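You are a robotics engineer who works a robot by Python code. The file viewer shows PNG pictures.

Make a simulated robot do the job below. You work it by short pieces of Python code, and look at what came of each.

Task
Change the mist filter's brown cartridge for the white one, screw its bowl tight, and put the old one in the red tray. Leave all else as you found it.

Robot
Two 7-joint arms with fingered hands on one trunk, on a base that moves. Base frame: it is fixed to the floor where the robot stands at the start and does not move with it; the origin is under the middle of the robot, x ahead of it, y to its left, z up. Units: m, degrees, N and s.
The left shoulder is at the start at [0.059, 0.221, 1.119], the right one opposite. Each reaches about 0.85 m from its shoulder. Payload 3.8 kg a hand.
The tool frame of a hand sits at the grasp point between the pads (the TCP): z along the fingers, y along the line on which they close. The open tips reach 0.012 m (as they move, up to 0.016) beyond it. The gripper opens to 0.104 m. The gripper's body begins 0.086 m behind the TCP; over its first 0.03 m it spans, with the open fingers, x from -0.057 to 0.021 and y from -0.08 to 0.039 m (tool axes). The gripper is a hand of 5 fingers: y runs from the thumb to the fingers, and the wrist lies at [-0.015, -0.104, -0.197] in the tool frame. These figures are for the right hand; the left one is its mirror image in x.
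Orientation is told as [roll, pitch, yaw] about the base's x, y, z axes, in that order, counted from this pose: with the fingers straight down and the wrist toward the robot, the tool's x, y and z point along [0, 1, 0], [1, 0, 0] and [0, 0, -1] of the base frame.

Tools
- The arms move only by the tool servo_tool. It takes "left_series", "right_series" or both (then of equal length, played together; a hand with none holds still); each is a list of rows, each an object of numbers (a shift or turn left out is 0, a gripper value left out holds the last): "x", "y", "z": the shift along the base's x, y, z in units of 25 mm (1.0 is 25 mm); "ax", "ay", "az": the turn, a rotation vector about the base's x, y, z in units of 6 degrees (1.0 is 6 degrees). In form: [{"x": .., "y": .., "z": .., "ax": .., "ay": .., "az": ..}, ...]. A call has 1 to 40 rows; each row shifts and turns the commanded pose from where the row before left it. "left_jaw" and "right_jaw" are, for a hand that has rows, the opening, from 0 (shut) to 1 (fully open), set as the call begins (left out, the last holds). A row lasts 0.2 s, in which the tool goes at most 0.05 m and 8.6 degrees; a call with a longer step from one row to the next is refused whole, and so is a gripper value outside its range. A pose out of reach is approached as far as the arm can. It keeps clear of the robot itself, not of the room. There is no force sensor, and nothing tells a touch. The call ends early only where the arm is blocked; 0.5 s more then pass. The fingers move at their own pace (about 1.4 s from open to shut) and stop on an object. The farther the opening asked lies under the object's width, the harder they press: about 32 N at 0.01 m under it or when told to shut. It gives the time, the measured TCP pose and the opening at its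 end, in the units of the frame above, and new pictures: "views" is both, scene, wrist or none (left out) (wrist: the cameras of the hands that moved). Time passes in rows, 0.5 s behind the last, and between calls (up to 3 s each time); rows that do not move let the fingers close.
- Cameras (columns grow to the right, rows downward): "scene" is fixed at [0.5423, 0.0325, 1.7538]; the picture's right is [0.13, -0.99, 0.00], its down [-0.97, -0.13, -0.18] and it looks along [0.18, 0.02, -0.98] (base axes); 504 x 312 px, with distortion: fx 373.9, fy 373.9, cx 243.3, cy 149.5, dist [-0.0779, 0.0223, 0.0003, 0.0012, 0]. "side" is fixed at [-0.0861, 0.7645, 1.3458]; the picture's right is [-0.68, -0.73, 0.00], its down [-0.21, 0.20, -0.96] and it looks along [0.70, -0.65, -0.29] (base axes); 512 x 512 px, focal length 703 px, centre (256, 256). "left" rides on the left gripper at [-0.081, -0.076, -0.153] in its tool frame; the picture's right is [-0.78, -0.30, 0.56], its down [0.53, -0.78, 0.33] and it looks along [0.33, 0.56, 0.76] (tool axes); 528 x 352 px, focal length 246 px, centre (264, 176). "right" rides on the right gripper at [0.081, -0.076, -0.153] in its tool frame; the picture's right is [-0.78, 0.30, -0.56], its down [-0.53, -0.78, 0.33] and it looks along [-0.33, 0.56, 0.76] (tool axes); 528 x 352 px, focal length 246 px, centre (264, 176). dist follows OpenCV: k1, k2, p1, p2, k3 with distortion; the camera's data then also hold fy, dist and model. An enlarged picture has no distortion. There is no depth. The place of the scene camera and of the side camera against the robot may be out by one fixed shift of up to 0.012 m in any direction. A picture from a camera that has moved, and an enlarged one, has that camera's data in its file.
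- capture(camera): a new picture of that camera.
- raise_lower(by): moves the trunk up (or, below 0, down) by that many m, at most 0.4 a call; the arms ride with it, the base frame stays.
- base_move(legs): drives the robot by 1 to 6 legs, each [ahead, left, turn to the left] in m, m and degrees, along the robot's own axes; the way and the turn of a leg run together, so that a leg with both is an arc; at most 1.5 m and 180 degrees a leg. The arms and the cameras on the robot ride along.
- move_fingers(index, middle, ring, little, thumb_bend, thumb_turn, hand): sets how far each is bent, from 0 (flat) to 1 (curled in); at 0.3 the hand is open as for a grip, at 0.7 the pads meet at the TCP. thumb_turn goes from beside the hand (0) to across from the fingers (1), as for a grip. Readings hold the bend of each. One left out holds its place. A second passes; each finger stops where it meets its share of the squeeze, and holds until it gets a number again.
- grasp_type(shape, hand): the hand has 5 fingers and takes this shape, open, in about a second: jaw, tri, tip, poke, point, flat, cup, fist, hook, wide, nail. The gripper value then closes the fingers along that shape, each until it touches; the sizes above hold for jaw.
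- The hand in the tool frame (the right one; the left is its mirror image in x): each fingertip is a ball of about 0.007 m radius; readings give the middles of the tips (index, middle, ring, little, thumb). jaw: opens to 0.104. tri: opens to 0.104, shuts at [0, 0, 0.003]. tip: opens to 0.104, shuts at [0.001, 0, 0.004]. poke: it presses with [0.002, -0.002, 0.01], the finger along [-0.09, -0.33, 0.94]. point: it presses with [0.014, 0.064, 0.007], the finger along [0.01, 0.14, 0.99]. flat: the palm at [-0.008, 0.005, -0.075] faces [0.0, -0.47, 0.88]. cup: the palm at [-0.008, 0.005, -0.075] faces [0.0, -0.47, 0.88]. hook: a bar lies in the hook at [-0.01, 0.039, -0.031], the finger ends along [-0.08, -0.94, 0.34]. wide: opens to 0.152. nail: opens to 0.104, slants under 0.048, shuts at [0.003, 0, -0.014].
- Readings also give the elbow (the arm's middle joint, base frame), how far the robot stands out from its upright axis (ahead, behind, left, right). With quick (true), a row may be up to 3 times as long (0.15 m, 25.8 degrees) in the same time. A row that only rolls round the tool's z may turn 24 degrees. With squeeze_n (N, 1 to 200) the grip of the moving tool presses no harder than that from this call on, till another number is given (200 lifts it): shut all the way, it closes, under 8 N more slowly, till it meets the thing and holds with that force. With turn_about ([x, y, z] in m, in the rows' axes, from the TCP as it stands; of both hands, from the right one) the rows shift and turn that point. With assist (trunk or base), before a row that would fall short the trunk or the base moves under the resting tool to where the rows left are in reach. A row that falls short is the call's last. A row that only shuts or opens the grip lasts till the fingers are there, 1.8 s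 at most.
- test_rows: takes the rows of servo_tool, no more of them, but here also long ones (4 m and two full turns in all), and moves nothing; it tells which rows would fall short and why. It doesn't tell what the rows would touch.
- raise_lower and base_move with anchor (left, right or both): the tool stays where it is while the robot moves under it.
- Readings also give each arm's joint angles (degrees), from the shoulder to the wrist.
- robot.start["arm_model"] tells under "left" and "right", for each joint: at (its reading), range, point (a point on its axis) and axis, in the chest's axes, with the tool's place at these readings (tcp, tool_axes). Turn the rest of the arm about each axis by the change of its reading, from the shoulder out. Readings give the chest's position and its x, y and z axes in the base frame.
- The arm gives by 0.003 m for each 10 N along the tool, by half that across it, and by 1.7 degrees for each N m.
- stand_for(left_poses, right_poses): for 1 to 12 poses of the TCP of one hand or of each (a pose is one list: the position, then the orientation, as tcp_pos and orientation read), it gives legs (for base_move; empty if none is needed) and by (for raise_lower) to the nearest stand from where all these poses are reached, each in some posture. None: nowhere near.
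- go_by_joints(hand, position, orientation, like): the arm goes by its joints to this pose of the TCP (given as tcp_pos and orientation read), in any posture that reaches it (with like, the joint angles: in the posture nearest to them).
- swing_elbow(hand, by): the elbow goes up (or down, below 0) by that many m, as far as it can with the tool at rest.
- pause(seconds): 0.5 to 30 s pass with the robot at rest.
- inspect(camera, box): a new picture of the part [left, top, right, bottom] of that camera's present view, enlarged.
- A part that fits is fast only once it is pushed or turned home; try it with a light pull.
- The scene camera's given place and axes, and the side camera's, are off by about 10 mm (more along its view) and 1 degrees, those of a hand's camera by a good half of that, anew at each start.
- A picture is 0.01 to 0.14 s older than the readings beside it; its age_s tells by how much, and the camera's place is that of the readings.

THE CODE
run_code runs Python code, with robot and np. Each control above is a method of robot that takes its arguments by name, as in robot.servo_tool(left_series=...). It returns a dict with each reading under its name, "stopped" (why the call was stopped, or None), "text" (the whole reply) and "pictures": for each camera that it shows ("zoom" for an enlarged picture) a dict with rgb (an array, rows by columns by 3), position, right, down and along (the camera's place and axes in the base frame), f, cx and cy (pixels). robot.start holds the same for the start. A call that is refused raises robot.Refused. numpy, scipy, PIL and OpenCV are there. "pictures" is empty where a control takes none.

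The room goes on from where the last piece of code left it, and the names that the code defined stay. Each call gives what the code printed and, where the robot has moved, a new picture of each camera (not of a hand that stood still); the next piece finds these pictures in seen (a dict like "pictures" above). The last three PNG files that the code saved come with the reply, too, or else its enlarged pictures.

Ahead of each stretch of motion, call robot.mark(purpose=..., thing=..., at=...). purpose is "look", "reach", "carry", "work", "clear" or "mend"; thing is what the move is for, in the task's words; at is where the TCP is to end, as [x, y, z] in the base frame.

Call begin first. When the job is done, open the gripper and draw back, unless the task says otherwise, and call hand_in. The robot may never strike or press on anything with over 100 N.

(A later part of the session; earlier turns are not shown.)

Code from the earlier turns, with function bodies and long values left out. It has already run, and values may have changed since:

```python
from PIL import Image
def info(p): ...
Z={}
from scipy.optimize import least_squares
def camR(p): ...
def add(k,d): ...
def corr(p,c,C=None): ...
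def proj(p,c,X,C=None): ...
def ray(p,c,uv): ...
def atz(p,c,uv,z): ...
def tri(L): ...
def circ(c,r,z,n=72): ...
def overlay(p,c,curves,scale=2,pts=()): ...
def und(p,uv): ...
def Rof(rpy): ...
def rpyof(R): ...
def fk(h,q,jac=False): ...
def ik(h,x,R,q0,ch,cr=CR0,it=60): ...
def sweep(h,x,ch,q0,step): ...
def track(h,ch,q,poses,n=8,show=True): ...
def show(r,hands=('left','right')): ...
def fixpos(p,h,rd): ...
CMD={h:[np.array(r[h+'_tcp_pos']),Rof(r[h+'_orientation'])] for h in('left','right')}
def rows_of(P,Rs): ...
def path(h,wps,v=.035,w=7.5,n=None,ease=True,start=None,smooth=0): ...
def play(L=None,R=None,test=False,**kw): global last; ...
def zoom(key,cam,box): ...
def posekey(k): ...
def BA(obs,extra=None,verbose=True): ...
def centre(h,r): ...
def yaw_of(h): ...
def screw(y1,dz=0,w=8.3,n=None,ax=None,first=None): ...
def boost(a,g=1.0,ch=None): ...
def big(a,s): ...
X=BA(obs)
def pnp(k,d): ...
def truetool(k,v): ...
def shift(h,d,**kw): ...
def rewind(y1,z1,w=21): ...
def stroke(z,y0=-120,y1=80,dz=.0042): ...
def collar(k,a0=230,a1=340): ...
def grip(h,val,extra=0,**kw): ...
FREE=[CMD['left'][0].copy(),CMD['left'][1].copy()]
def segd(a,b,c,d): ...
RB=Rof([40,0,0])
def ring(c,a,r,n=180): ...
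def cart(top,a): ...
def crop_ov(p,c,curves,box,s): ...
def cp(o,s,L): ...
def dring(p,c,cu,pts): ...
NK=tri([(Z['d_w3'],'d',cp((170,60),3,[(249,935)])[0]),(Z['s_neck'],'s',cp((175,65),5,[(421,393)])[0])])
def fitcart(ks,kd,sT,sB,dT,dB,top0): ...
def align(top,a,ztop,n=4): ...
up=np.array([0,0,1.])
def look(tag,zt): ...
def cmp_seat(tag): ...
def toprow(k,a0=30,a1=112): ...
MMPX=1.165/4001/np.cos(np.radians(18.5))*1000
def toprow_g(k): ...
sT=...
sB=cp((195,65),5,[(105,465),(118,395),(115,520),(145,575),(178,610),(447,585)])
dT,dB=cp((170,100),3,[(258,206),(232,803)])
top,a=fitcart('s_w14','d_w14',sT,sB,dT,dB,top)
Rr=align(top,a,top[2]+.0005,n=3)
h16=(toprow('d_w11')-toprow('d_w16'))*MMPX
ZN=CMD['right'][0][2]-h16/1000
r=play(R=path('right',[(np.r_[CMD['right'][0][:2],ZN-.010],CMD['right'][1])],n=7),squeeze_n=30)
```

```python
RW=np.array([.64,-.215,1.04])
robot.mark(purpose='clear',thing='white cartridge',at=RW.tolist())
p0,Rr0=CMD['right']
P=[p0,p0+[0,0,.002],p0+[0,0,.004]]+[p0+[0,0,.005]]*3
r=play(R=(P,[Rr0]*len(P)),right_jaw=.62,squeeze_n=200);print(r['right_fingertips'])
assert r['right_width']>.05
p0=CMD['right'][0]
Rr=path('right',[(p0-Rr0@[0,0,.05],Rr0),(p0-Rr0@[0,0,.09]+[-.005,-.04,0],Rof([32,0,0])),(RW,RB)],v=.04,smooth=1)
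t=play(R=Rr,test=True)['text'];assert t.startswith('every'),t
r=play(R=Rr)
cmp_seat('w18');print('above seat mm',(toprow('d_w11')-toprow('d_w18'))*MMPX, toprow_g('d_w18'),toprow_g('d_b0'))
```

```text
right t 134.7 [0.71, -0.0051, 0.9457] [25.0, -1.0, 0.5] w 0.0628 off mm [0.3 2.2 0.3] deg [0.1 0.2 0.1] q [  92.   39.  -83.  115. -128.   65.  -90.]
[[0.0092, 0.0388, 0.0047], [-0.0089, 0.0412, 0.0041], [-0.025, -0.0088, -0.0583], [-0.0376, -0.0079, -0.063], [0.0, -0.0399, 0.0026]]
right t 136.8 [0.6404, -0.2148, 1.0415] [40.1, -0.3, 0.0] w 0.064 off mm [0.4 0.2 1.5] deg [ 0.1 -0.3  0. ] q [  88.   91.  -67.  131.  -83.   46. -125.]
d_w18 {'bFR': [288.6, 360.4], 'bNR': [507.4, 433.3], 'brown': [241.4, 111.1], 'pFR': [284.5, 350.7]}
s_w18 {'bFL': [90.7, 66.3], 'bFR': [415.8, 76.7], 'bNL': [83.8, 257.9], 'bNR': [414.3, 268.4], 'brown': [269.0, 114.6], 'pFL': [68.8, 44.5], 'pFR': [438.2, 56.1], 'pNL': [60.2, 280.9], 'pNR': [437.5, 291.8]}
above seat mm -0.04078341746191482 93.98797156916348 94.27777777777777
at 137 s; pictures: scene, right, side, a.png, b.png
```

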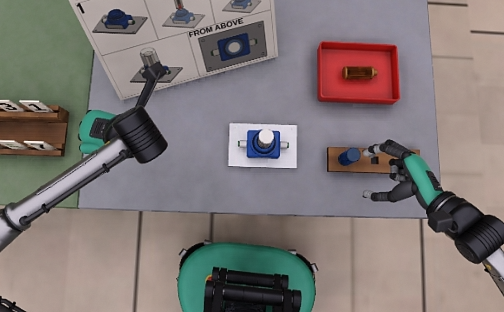

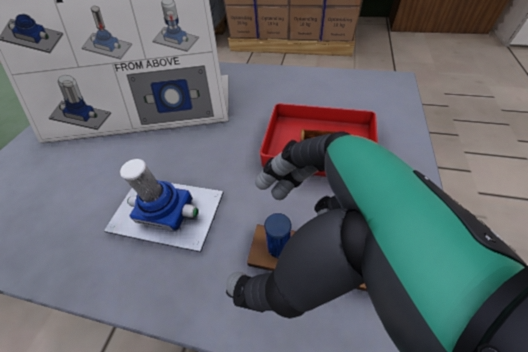

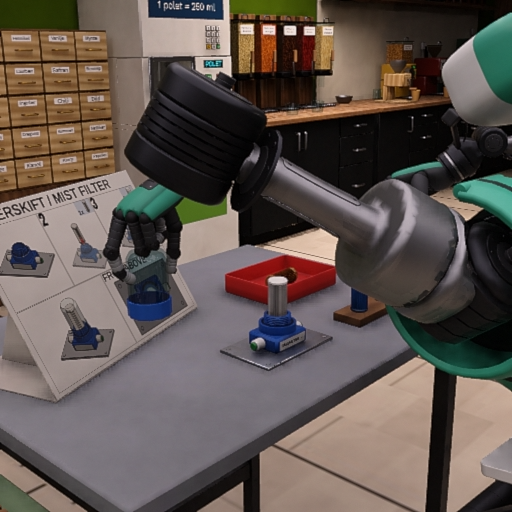

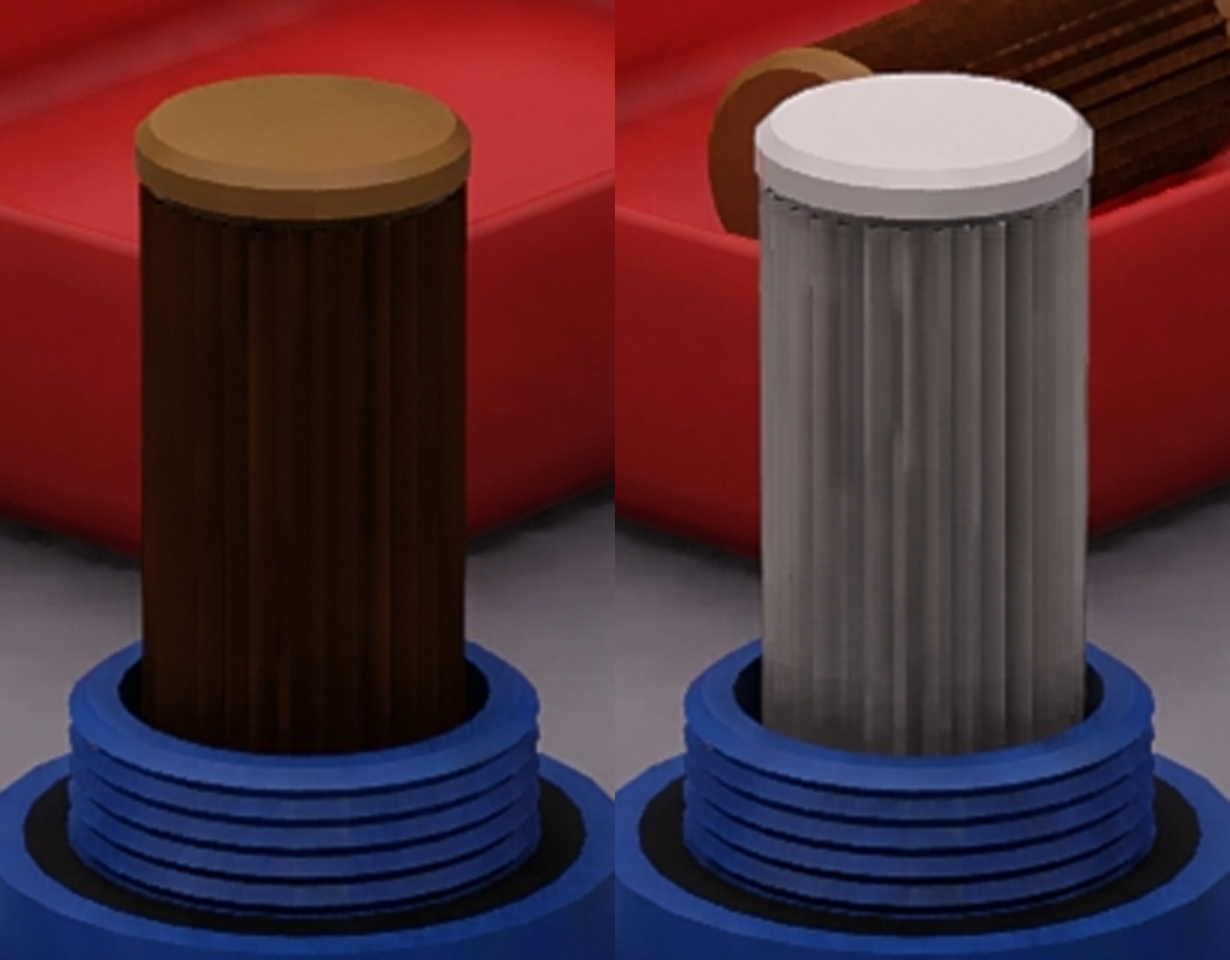

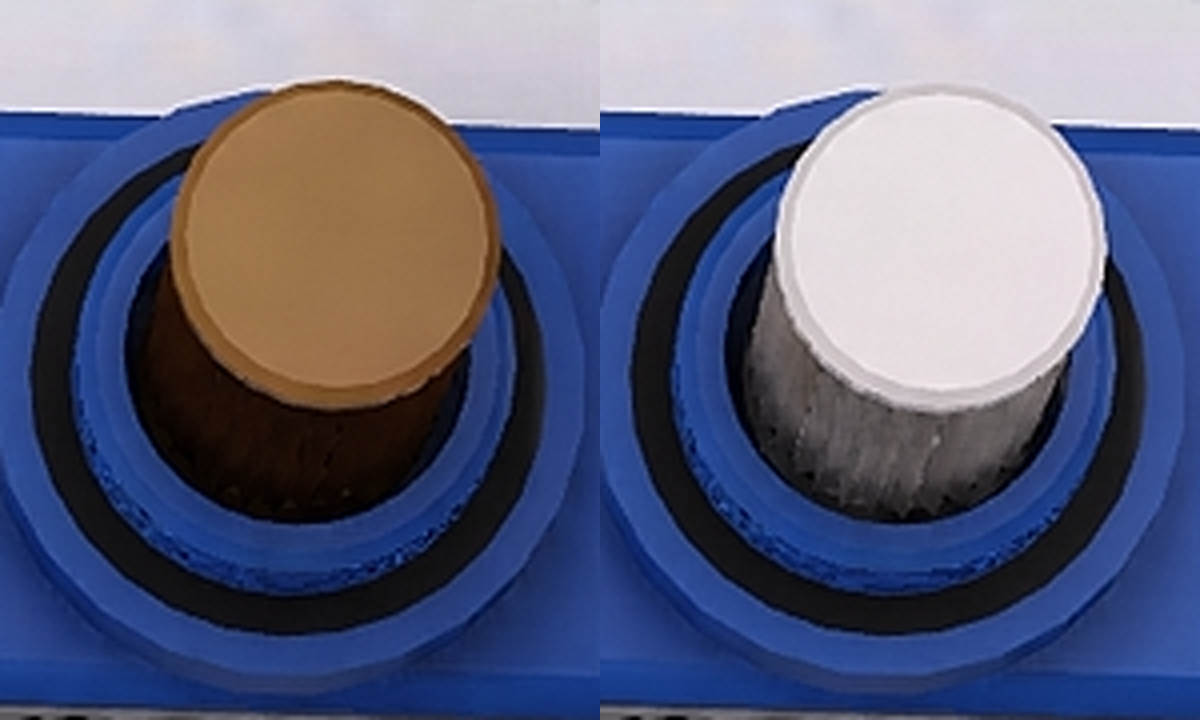

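```python
pf=FREE[0];RF=FREE[1]
HB=pf+[0,0,.068]
robot.mark(purpose='carry',thing="mist filter's bowl",at=HB.tolist())
L=path('left',[(pf+[-.004,.04,.09],RF),(pf+[0,0,.084],RF),(HB,RF)],v=.04,smooth=1)
print(np.array(L[0]))
t=play(L=L,test=True)['text'];assert t.startswith('every'),t
r=play(L=L);print(r['left_fingertips'])
zoom('l_h1','left',[200,145,500,345]);zoom('d_h1','side',[222,232,342,352]);zoom('r_h1','right',[50,90,230,240])
Image.fromarray(np.hstack([big(Z[k]['rgb'][50:300,30:330],2) for k in('l_free','l_h1')])).save('a.png')
Image.fromarray(big(Z['d_h1']['rgb'],2)).save('b.png');Image.fromarray(big(Z['r_h1']['rgb'],2)).save('c.png')
```

```text
[[ 0.66    0.28    1.06  ]
 [ 0.6642  0.2562  1.0601]
 [ 0.6701  0.223   1.0602]
 [ 0.6768  0.185   1.0603]
 [ 0.6835  0.147   1.0605]
 [ 0.6902  0.109   1.0606]
 [ 0.6969  0.071   1.0608]
 [ 0.7029  0.033   1.0595]
 [ 0.7067  0.0036  1.0526]
 [ 0.7079 -0.0083  1.0389]]
left t 139.1 [0.7106, -0.0103, 1.0417] [-0.1, -0.1, 80.3] w 0.0379 off mm [ 2.7 -2.   2.8] deg [ 0.1 -0.1  0.3] q [ 135.   -1. -117.   72.  109. -108.  138.]
[[-0.0093, 0.0284, 0.0036], [0.0079, 0.027, 0.0041], [0.0248, -0.004, -0.0659], [0.0374, -0.006, -0.071], [0.0, -0.0342, 0.0029]]
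l_h1 {'bFL': [236.4, 83.4], 'bFR': [391.0, 241.5], 'bNL': [162.0, 153.3], 'bNR': [284.0, 325.1], 'brown': [192.8, 169.2], 'pFL': [238.0, 67.4], 'pFR': [420.8, 246.2], 'pNL': [148.7, 152.7], 'pNR': [285.1, 350.4]}
d_h1 {'bFL': [28.5, 498.2], 'bFR': [271.9, 389.8], 'bNR': [436.0, 444.5], 'brown': [236.5, 202.9], 'kFL': [476.5, 342.2], 'pFR': [268.9, 382.6], 'pNR': [471.3, 447.7]}
r_h1 {'bFL': [266.8, 215.5], 'bFR': [442.9, 243.0], 'bNL': [202.5, 316.6], 'brown': [247.3, 179.7], 'pFL': [262.9, 204.6], 'pFR': [461.7, 235.2], 'pNL': [182.9, 328.9]}
at 139 s; pictures: scene, left, side, a.png, b.png, c.png
```

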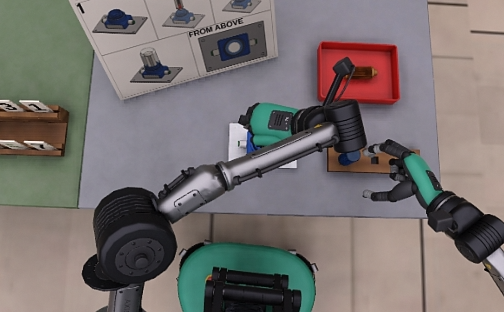

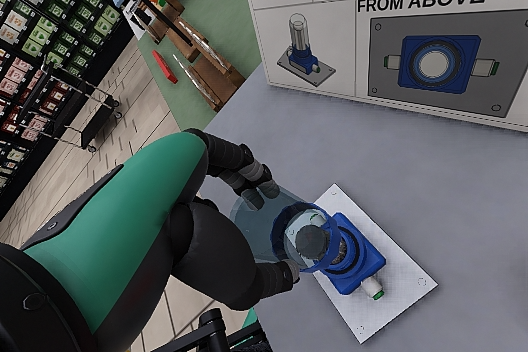

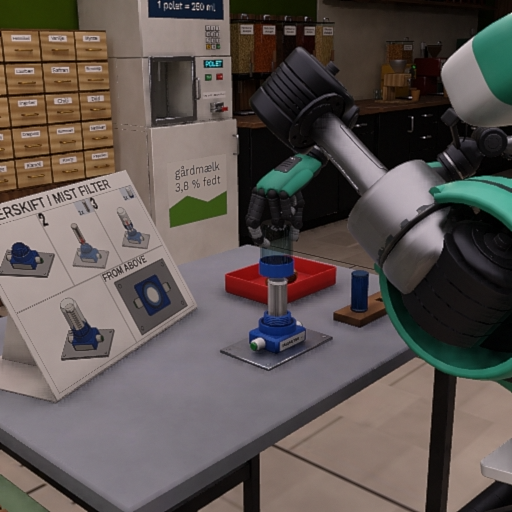

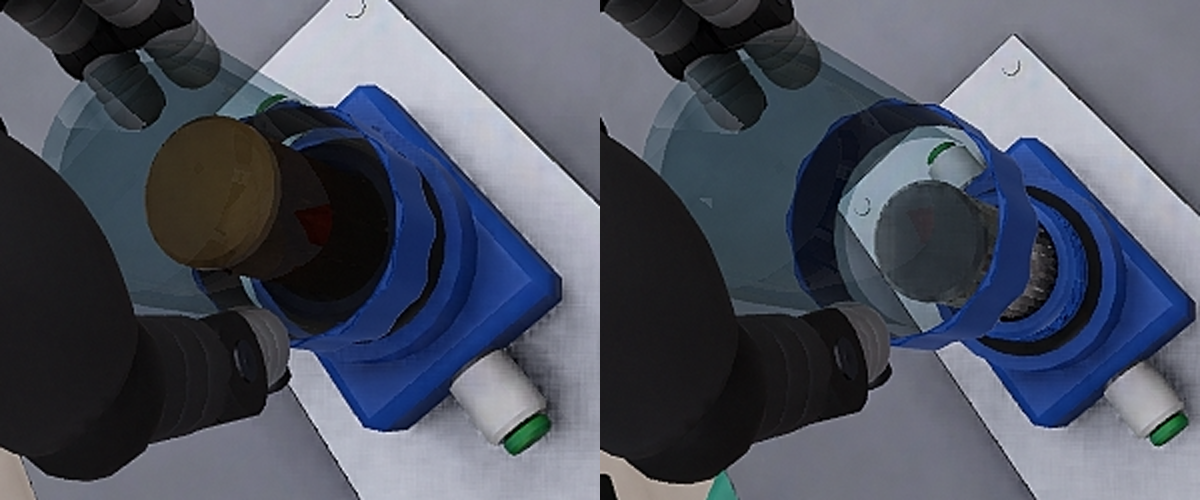

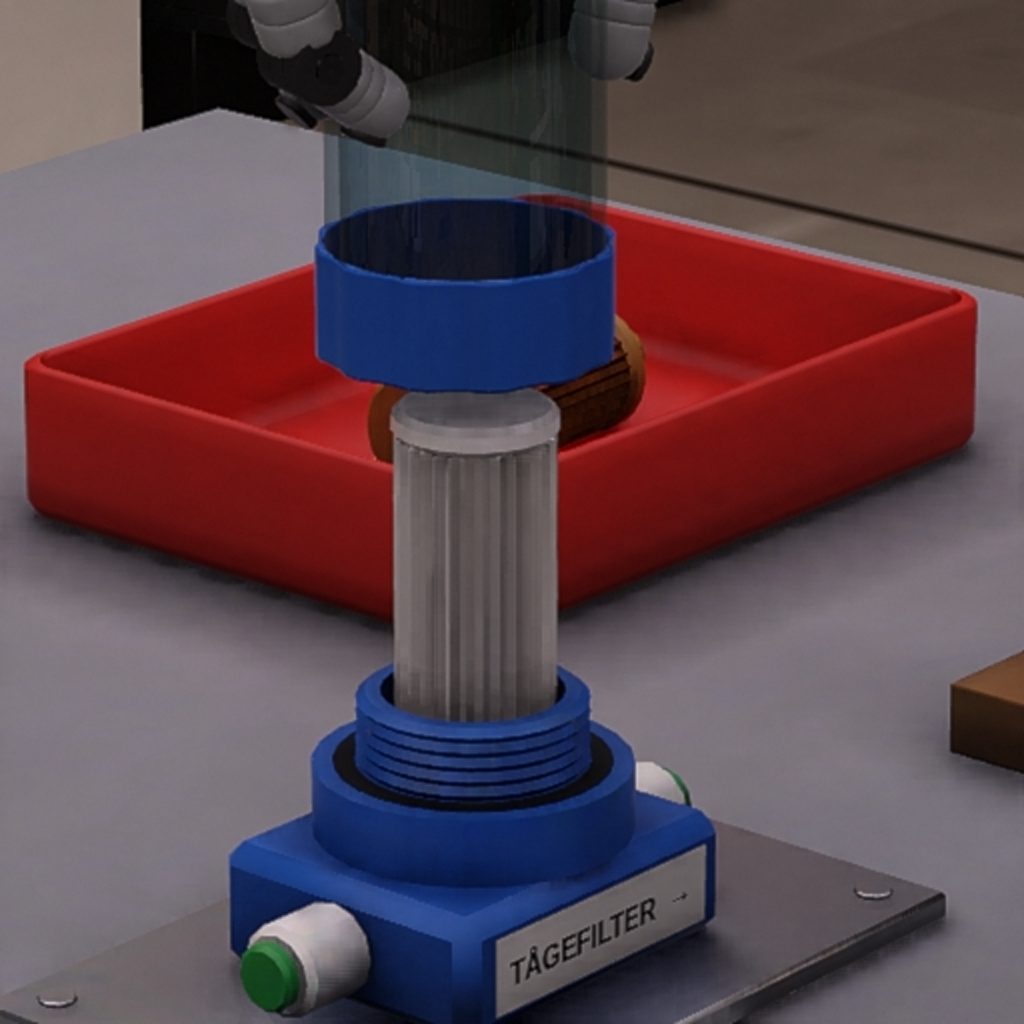

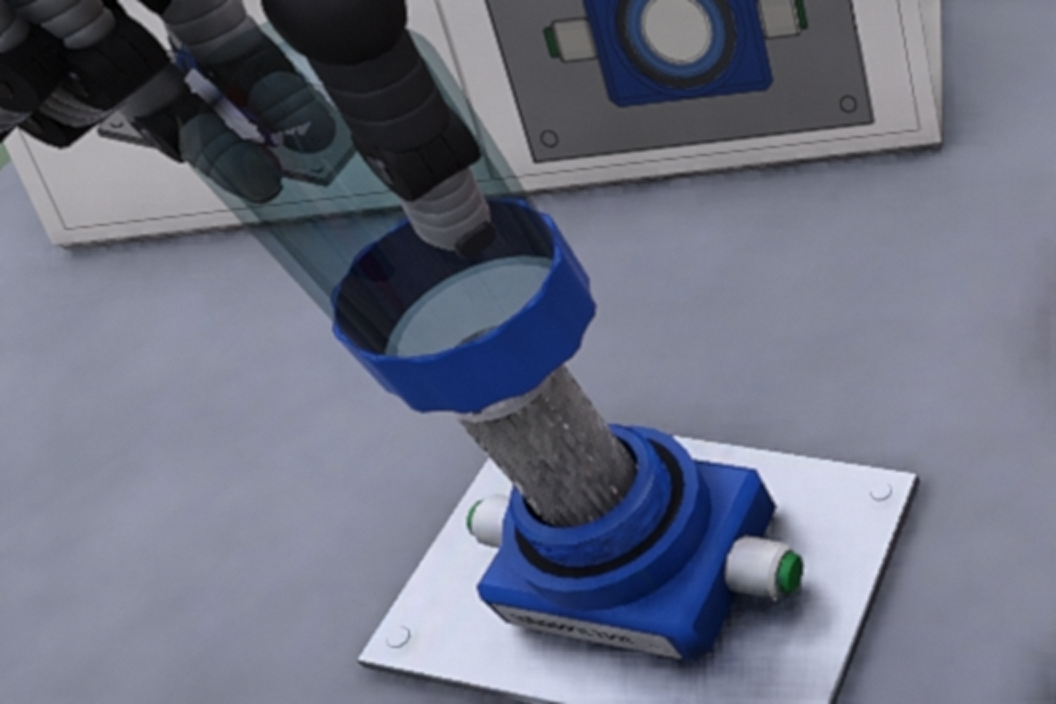

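```python
def fitcollar(kd,kr,dT,rPts,rNeck,z0):
    # the neck's own picture removes the right camera's pose noise
    dn=np.array(rNeck)-proj(Z[kr],'r',np.array([X['bNL'],X['bFR']]));dn=dn.mean(0)
    def res(v): return np.r_[(proj(Z[kd],'d',v[:3])-dT)*2,dring(Z[kr],'r',ring(v[:3],up,v[3]),np.array(rPts)-dn)]
    s=least_squares(res,np.r_[NK[:2],z0,.0287],x_scale=.01);print(np.round(s.fun,1),s.x,'off mm',np.round((s.x[:2]-NK[:2])*1000,1));return s.x
c=fitcollar('d_h1','r_h1',np.array([465.5,240])/2,np.array([(332,325),(334,295),(360,252),(372,358),(420,362),(480,340),(535,303),(560,258),(550,215)])/2,[(199,318),(440.5,246)],1.0)
```

```text
[ 0.2  0.2  0.2 -0.6  0.1  0.   1.1 -0.8  0.2 -0.4  0.2] [ 0.7132 -0.013   0.9996  0.0294] off mm [ 4.8 -2.7]
at 139 s; pictures: none, as the robot has not moved
```

```python
zoom('l_h1b','left',[245,175,440,350])
p=Z['l_h1b']
Image.fromarray(overlay(p,'l',[ring(c[:3],up,.0294),ring(c[:3]-[0,0,.021],up,.0294),ring(NK,up,.018),ring(np.r_[NK[:2],.9674],up,.0148)],pts=[X[n] for n in('bFL','bFR','bNL','bNR','pFL','pFR','pNL','pNR')])).save('a.png')
Image.fromarray(overlay(Z['r_h1'],'r',[ring(c[:3],up,.0294),ring(c[:3]-[0,0,.021],up,.0294),ring(NK,up,.018),ring(np.r_[NK[:2],c[2]],up,.0294)],pts=[X[n] for n in('bFL','bFR','bNL','bNR','pFL','pFR','pNL','pNR')])).save('b.png')
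```

```text
l_h1b {'bFL': [247.6, 34.9], 'bFR': [424.3, 215.6], 'bNL': [162.6, 114.8], 'bNR': [301.9, 311.0], 'brown': [197.8, 132.9], 'pFL': [249.4, 16.7], 'pFR': [458.3, 220.9], 'pNL': [147.4, 114.1], 'pNR': [303.2, 340.0]}
at 139 s; pictures: a.png, b.png
```

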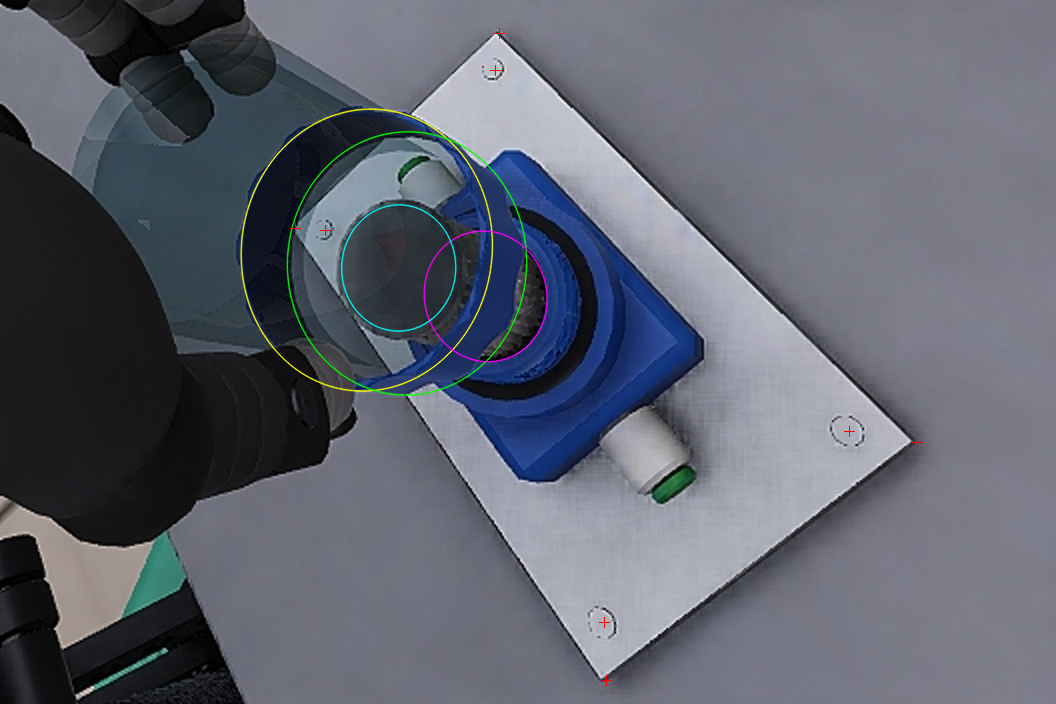

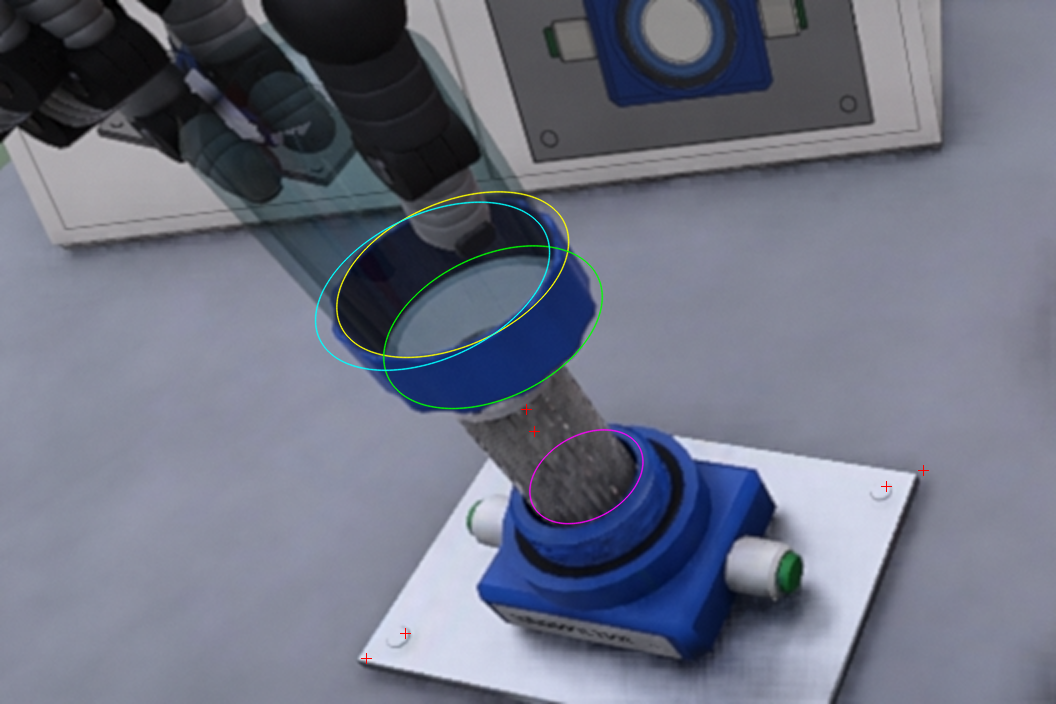

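```python
p0=CMD['left'][0];p1=p0+[-.004,.0022,0]
A=path('left',[(p1+[0,0,-.006],RF)],n=2,ease=False)
B=path('left',[(p1+[0,0,-.066],RF)],v=.016,start=(A[0][-1],A[1][-1]))
L=(A[0]+B[0][1:],A[1]+B[1][1:])
robot.mark(purpose='carry',thing="mist filter's bowl",at=L[0][-1].tolist())
r=play(L=L);print(r['left_fingertips'])
zoom('d_h2','side',[235,260,325,350]);zoom('r_h2','right',[80,120,230,240]);zoom('l_h2','left',[200,145,500,345])
zc=c[2]-.066
cur=[ring(np.r_[NK[:2],zc],up,.0294),ring(np.r_[NK[:2],zc-.021],up,.0294)]
pts=[X[n] for n in('bFL','bFR','bNL','bNR','pFL','pFR','pNL','pNR')]
for k,f in(('d_h2','a'),('r_h2','b'),('l_h2','c')): Image.fromarray(overlay(Z[k],k[0],cur,pts=pts)).save(f+'.png')
```

```text
left t 141.0 [0.7055, -0.007, 0.9745] [-0.2, 0.0, 80.3] w 0.0379 off mm [ 1.6 -0.9  1.6] deg [-0.  -0.2  0.3] q [ 132.   -0. -121.   78.  108. -101.  144.]
[[-0.0093, 0.0284, 0.0036], [0.0079, 0.027, 0.0041], [0.0248, -0.004, -0.0659], [0.0374, -0.006, -0.071], [0.0, -0.0342, 0.0029]]
d_h2 {'bFR': [288.6, 360.4], 'bNR': [507.4, 433.3], 'brown': [241.4, 111.1], 'pFR': [284.5, 350.7]}
r_h2 {'bFL': [223.6, 181.3], 'bFR': [443.7, 215.5], 'bNL': [143.4, 307.5], 'brown': [199.3, 136.5], 'pFL': [218.8, 167.7], 'pFR': [467.1, 205.8], 'pNL': [118.9, 322.9]}
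l_h2 {'bFL': [212.8, 55.3], 'bFR': [396.1, 240.0], 'bNL': [127.6, 138.4], 'bNR': [264.4, 343.2], 'brown': [141.3, 147.3], 'pFL': [215.1, 37.1], 'pFR': [433.6, 245.7], 'pNL': [113.2, 138.1]}
at 141 s; pictures: scene, left, side, a.png, b.png, c.png
```

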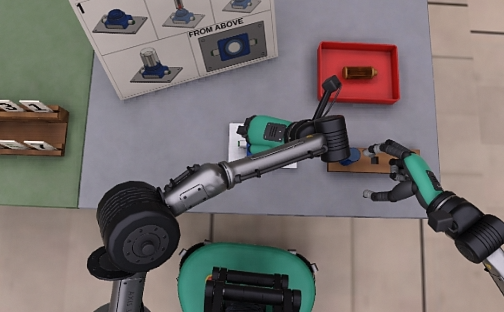

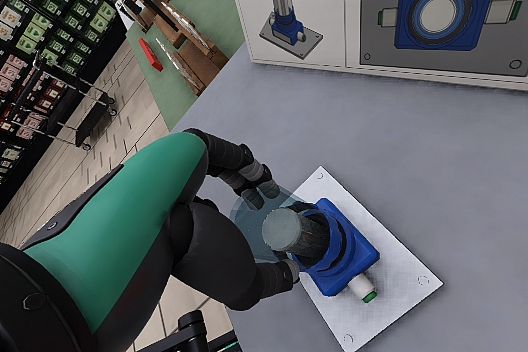

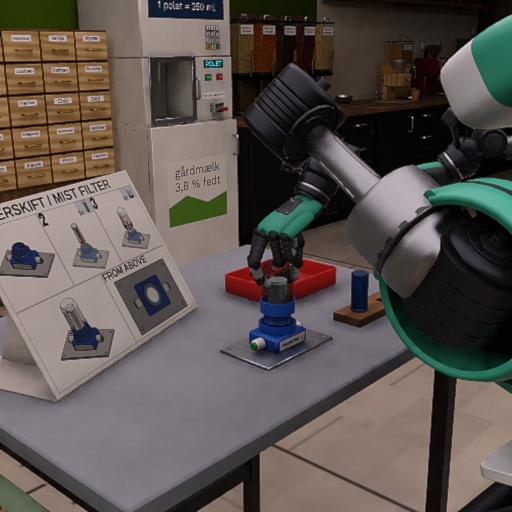

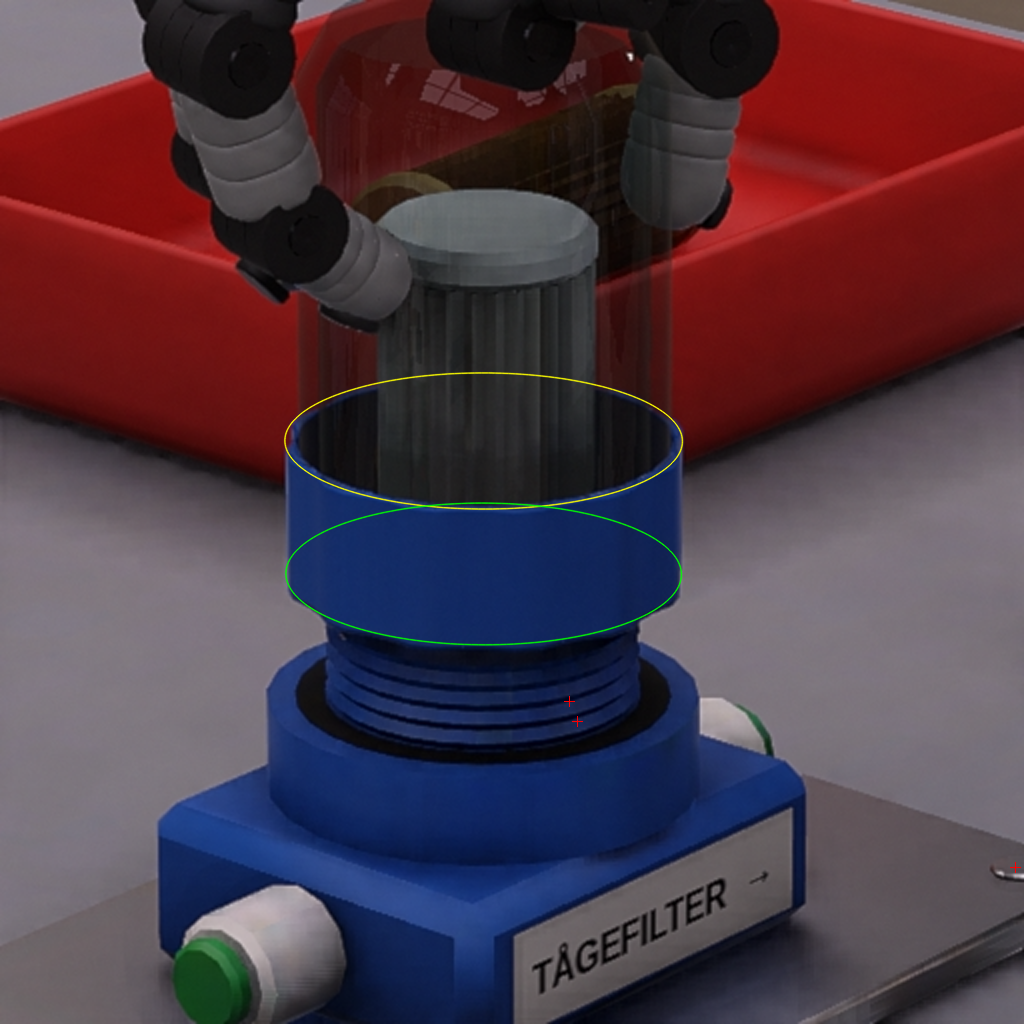

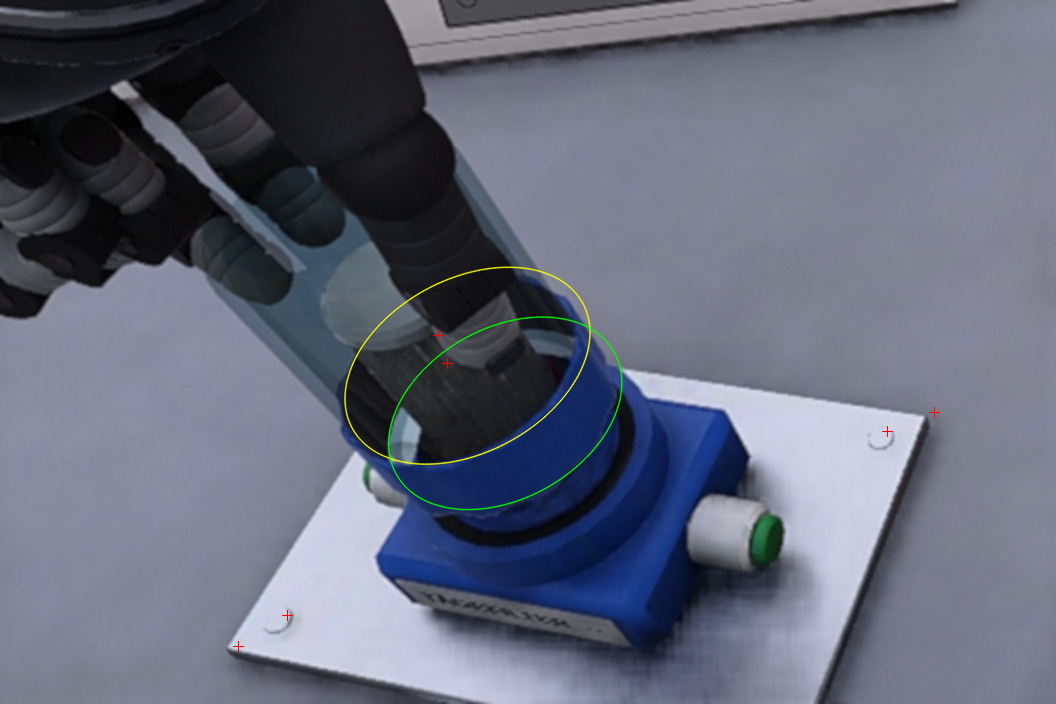

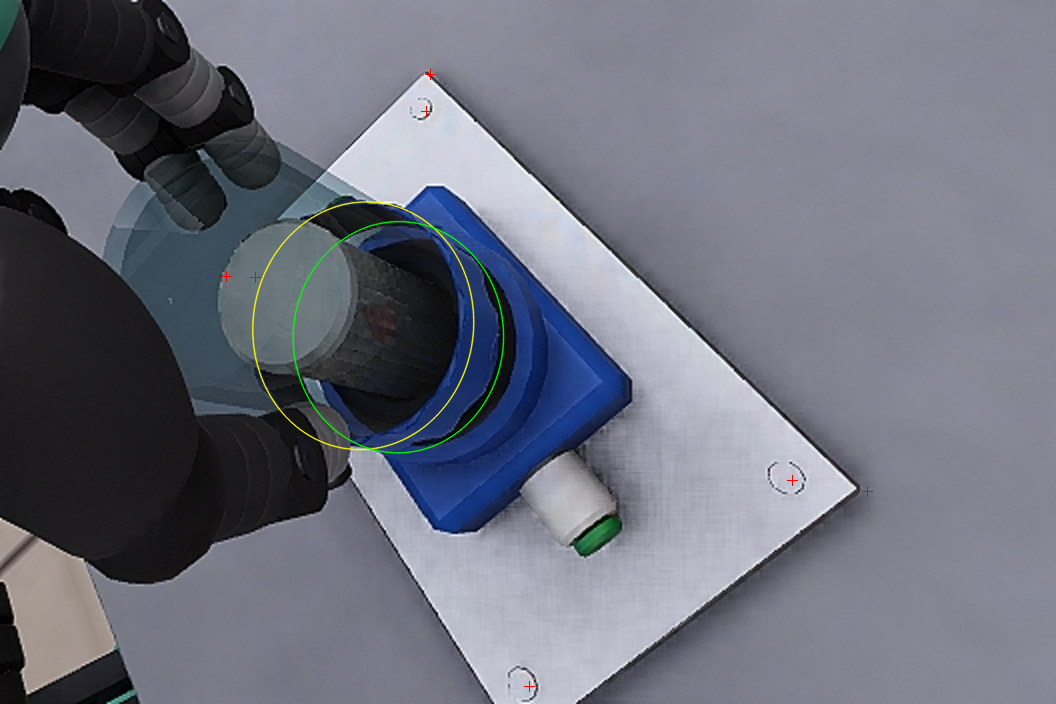

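```python
L=shift('left',[0,0,-.008],n=4)
robot.mark(purpose='carry',thing="mist filter's bowl",at=L[0][-1].tolist())
r=play(L=L);print(r['left_fingertips'],centre('left',r))
zoom('d_h3','side',[235,260,325,350]);print(collar('d_h2'),collar('d_h3'))
```

```text
left t 142.1 [0.702, -0.0045, 0.9696] [-0.2, 0.1, 80.2] w 0.0381 off mm [-1.9  1.6  4.7] deg [-0.1 -0.2  0.2] q [ 132.    0. -121.   79.  108. -101.  145.]
[[-0.0093, 0.0284, 0.0036], [0.0079, 0.027, 0.0041], [0.0248, -0.004, -0.0659], [0.0374, -0.006, -0.071], [0.0, -0.0342, 0.0029]] (array([-0.0032, -0.0027]), np.float64(0.03167874167366276), array([ 0.7047, -0.0077,  0.9696]))
d_h3 {'bFR': [288.6, 360.4], 'bNR': [507.4, 433.3], 'brown': [241.4, 111.1], 'pFR': [284.5, 350.7]}
252.3840994062019 274.34110756123533
at 142 s; pictures: scene, left, side, 229_zoom.png
```

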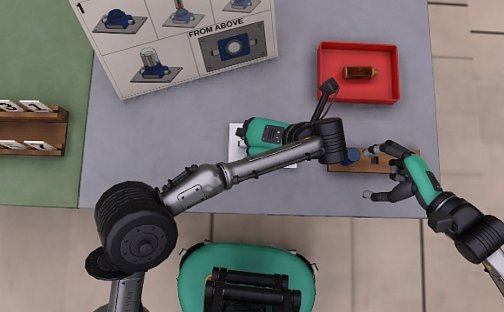

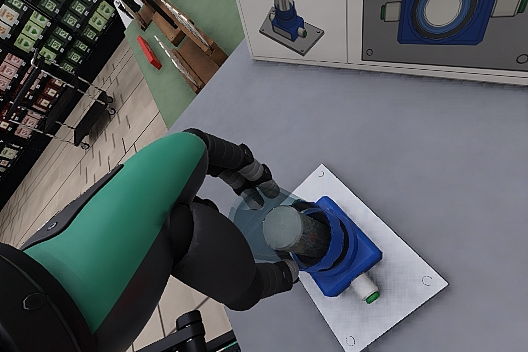

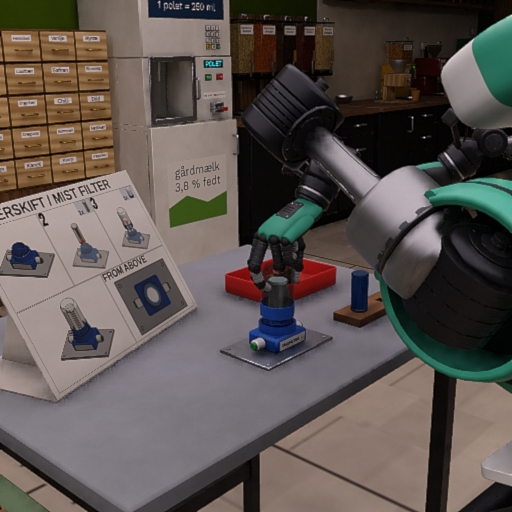

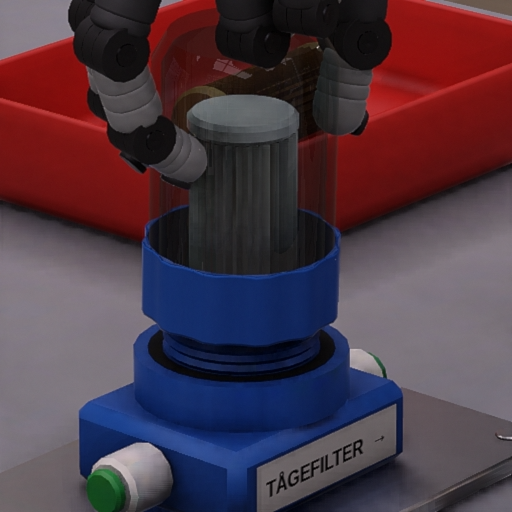

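```python
AX=np.array([.7076,-.0097]);OFF=np.array([-.0025,-.0025,0])
L=screw(-120,-.0012)
t=play(L=L,test=True)['text'];assert t.startswith('every'),t
robot.mark(purpose='work',thing="mist filter's bowl",at=L[0][-1].tolist())
r=play(L=L);print(r['left_fingertips'],centre('left',r))
zoom('d_s1','side',[235,260,325,350]);print(collar('d_s1'));zoom('r_s1','right',[80,120,230,240]);
```

```text
left t 147.7 [0.7096, -0.0142, 0.9649] [-0.1, -0.3, -119.9] w 0.0373 off mm [ 1.1 -1.1  1.2] deg [-0.2  0.2  0.1] q [105.  24. -91.  70. 130. -83. -75.]
[[-0.0085, 0.0272, 0.0041], [0.007, 0.026, 0.004], [0.0248, -0.004, -0.0659], [0.0374, -0.006, -0.071], [0.0005, -0.0348, 0.0029]] (array([-0.0031, -0.0037]), np.float64(0.0313383043309044), array([ 0.7087, -0.0095,  0.9649]))
d_s1 {'bFR': [288.6, 360.4], 'bNR': [507.4, 433.3], 'brown': [241.4, 111.1], 'pFR': [284.5, 350.7]}
280.45202132385606
r_s1 {'bFL': [218.2, 183.2], 'bFR': [438.5, 218.2], 'bNL': [136.7, 309.9], 'brown': [192.4, 139.0], 'pFL': [213.4, 169.6], 'pFR': [462.1, 208.5], 'pNL': [112.1, 325.3]}
at 148 s; pictures: scene, left, side, 233_zoom.png, 234_zoom.png
```

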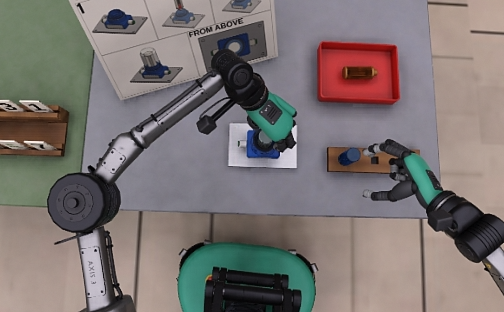

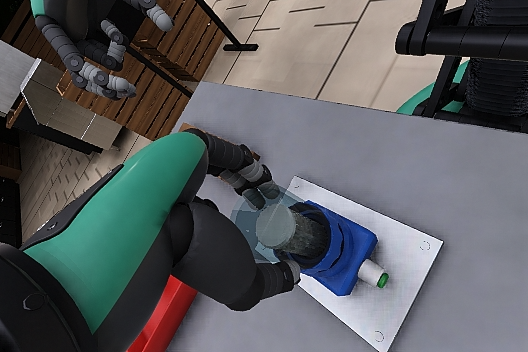

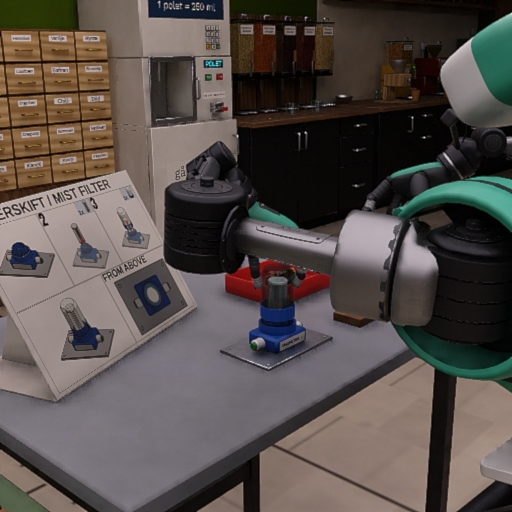

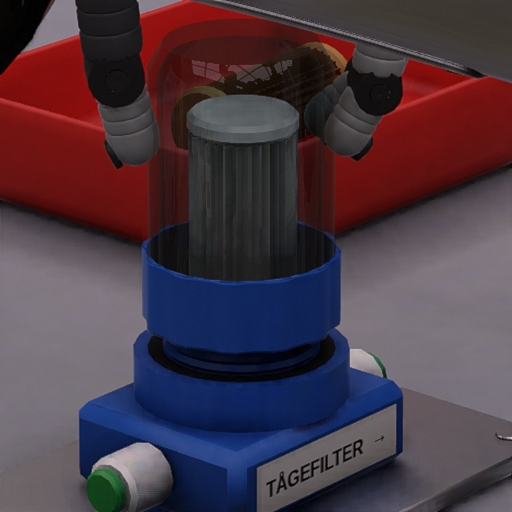

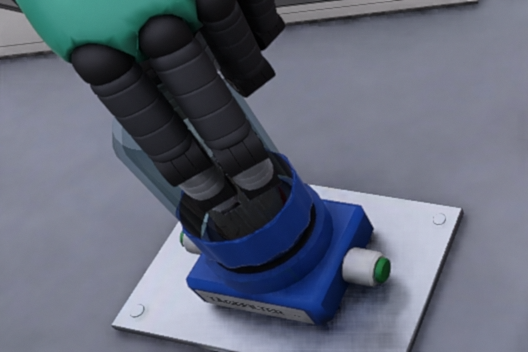

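```python
AX=np.array([.7082,-.0097]);OFF=np.array([-.0006,-.002,0])
def left_deg(row): return (308.95-row)/(26.9/1000)
def cw_stroke(h,y0=90,y1=-130):
    L=rewind(y0,.9565+h)
    robot.mark(purpose='reach',thing="mist filter's bowl",at=L[0][-1].tolist())
    t=play(L=L,test=True)['text'];assert t.startswith('every'),t
    r=play(L=L,left_jaw=.7);assert not r['stopped']
    r=grip('left',0,extra=1)
    L=screw(y1,(y1-y0)/360*.003)
    t=play(L=L,test=True)['text'];assert t.startswith('every'),t
    robot.mark(purpose='work',thing="mist filter's bowl",at=L[0][-1].tolist())
    r=play(L=L);print(r['left_fingertips'],centre('left',r));assert not r['stopped'];return r
rem=left_deg(collar('d_s1'));print(rem)
for i in (2,3):
    r=cw_stroke(rem/360*.003)
    zoom('d_s%d'%i,'side',[235,260,325,350]);new=left_deg(collar('d_s%d'%i));print('left to go',new)
    ok=abs(rem-new-220)<45;rem=new
    if not ok: break
```

```text
1059.4044117525625
left t 151.8 [0.7065, -0.0088, 0.9678] [0.1, 0.1, 90.2] w 0.0723 off mm [-1.1 -1.1  2.5] deg [-0.1  0.1  0.2] q [ 125.   -1. -117.   71.  107. -108.  152.]
left t 153.7 [0.7063, -0.0088, 0.9682] [0.0, 0.1, 90.0] w 0.0433 off mm [-1.3 -1.1  2.9] deg [-0.1  0.   0. ] q [ 126.   -1. -117.   72.  107. -108.  151.]
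left t 159.8 [0.7089, -0.0126, 0.9665] [0.5, 0.2, -129.9] w 0.0375 off mm [ 1.5 -1.   3. ] deg [-0.2 -0.5  0.1] q [106.  21. -91.  66. 131. -89. -85.]
[[-0.0099, 0.0283, 0.0039], [0.0084, 0.0259, 0.0042], [0.0248, -0.0047, -0.0646], [0.0368, -0.0067, -0.0698], [-0.001, -0.0355, 0.0032]] (array([-0.0048, -0.0035]), np.float64(0.03221634229472138), array([ 0.7075, -0.0069,  0.9665]))
d_s2 {'bFR': [288.6, 360.4], 'bNR': [507.4, 433.3], 'brown': [241.4, 111.1], 'pFR': [284.5, 350.7]}
left to go 844.4600410310194
left t 163.9 [0.7073, -0.0083, 0.9643] [0.0, -0.1, 90.2] w 0.0734 off mm [-0.3 -0.6  0.8] deg [0.1 0.  0.2] q [ 126.   -1. -117.   71.  107. -108.  151.]
left t 165.7 [0.7075, -0.0085, 0.9638] [0.0, -0.1, 90.1] w 0.0453 off mm [-0.1 -0.8  0.3] deg [0.1 0.  0.1] q [ 126.   -1. -117.   71.  107. -108.  151.]
left t 171.8 [0.7068, -0.0114, 0.9638] [0.1, -0.3, -130.1] w 0.0399 off mm [-0.6  0.2  2.1] deg [-0.3  0.1 -0.1] q [104.  21. -91.  65. 131. -90. -85.]
[[-0.0095, 0.0286, 0.0038], [0.0087, 0.0288, 0.0042], [0.0253, -0.0038, -0.0657], [0.0379, -0.0061, -0.0715], [0.0001, -0.0332, 0.0027]] (array([-0.0001, -0.0016]), np.float64(0.03162009297492576), array([ 0.7078, -0.0101,  0.9638]))
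d_s3 {'bFR': [288.6, 360.4], 'bNR': [507.4, 433.3], 'brown': [241.4, 111.1], 'pFR': [284.5, 350.7]}
left to go 613.9311599047904
at 172 s; pictures: scene, left, side, 241_zoom.png, 247_zoom.png
```

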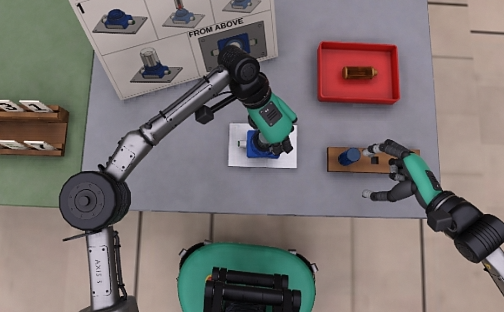

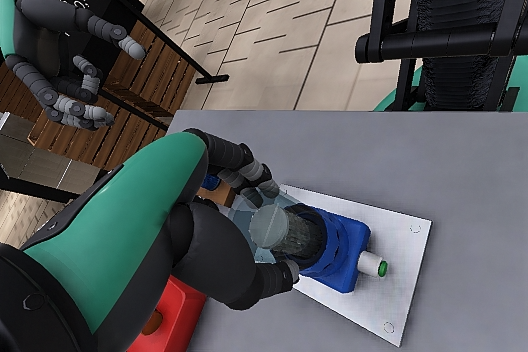

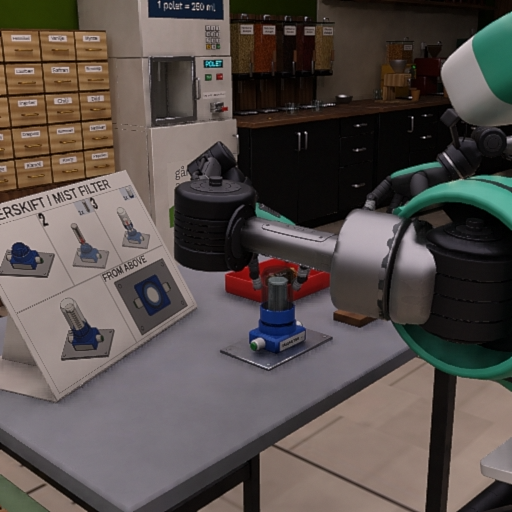

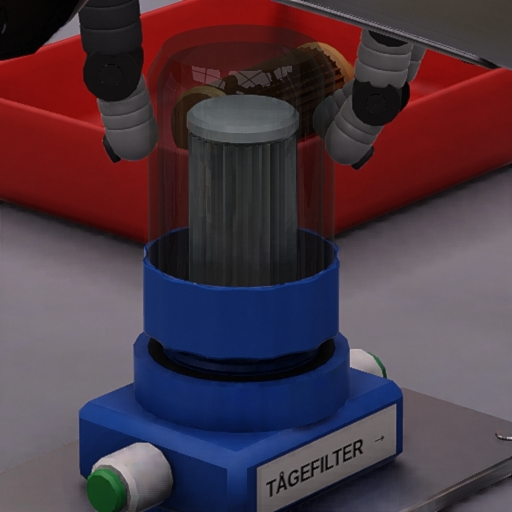

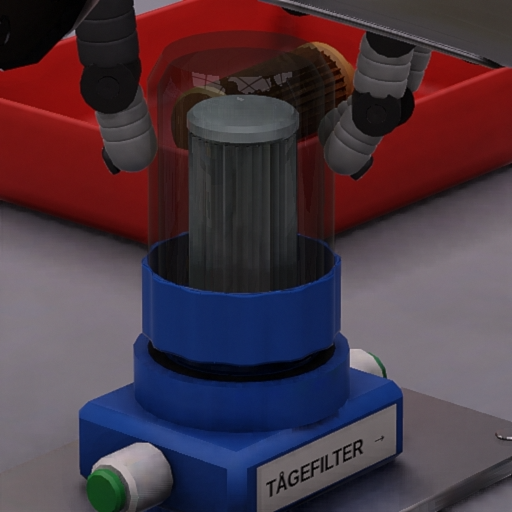

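```python
for i in (4,5):
    r=cw_stroke(rem/360*.003)
    zoom('d_s%d'%i,'side',[235,260,325,350]);new=left_deg(collar('d_s%d'%i));print('left to go',new)
    ok=abs(rem-new-220)<45;rem=new
    if not ok: break
```

```text
left t 175.9 [0.7078, -0.0079, 0.9626] [0.0, -0.1, 90.2] w 0.0724 off mm [ 0.2 -0.2  1. ] deg [0.1 0.  0.2] q [ 124.   -1. -116.   71.  106. -108.  152.]
left t 177.8 [0.708, -0.0095, 0.962] [0.0, 0.1, 90.0] w 0.0405 off mm [ 0.4 -1.8  0.4] deg [-0.1  0.   0. ] q [ 124.   -1. -116.   71.  105. -108.  152.]
left t 183.8 [0.7087, -0.0128, 0.9587] [0.3, -0.2, -130.1] w 0.0398 off mm [ 1.3 -1.2 -1.1] deg [-0.3 -0.1 -0.1] q [105.  21. -91.  65. 131. -89. -85.]
[[-0.0086, 0.0298, 0.0039], [0.009, 0.0281, 0.0036], [0.0256, -0.0044, -0.0661], [0.037, -0.0063, -0.0714], [-0.0011, -0.0342, 0.0032]] (array([-0.0028, -0.002 ]), np.float64(0.03228596372448067), array([ 0.7078, -0.0095,  0.9587]))
d_s4 {'bFR': [288.6, 360.4], 'bNR': [507.4, 433.3], 'brown': [241.4, 111.1], 'pFR': [284.5, 350.7]}
left to go 400.17233155728786
left t 188.0 [0.7075, -0.0087, 0.9602] [-0.1, 0.1, 90.1] w 0.0716 off mm [-0.1 -1.   0.4] deg [-0.1 -0.1  0.1] q [ 125.   -1. -117.   72.  106. -108.  152.]
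left t 189.7 [0.7075, -0.0078, 0.961] [0.0, 0.1, 89.9] w 0.0432 off mm [-0.1 -0.1  1.2] deg [-0.1  0.  -0.1] q [ 125.   -1. -117.   72.  106. -108.  152.]
left t 195.7 [0.7076, -0.012, 0.9588] [0.3, -0.1, -129.7] w 0.0396 off mm [ 0.2 -0.4  0.8] deg [-0.3 -0.2  0.3] q [104.  21. -91.  66. 130. -88. -85.]
[[-0.0089, 0.029, 0.0041], [0.0094, 0.0288, 0.0042], [0.0248, -0.0052, -0.0657], [0.0375, -0.005, -0.0703], [-0.0002, -0.0346, 0.0031]] (array([-0.0001, -0.0022]), np.float64(0.03241031184237043), array([ 0.7089, -0.0103,  0.9588]))
d_s5 {'bFR': [288.6, 360.4], 'bNR': [507.4, 433.3], 'brown': [241.4, 111.1], 'pFR': [284.5, 350.7]}
left to go 179.50407906098133
at 196 s; pictures: scene, left, side, 254_zoom.png, 260_zoom.png
```

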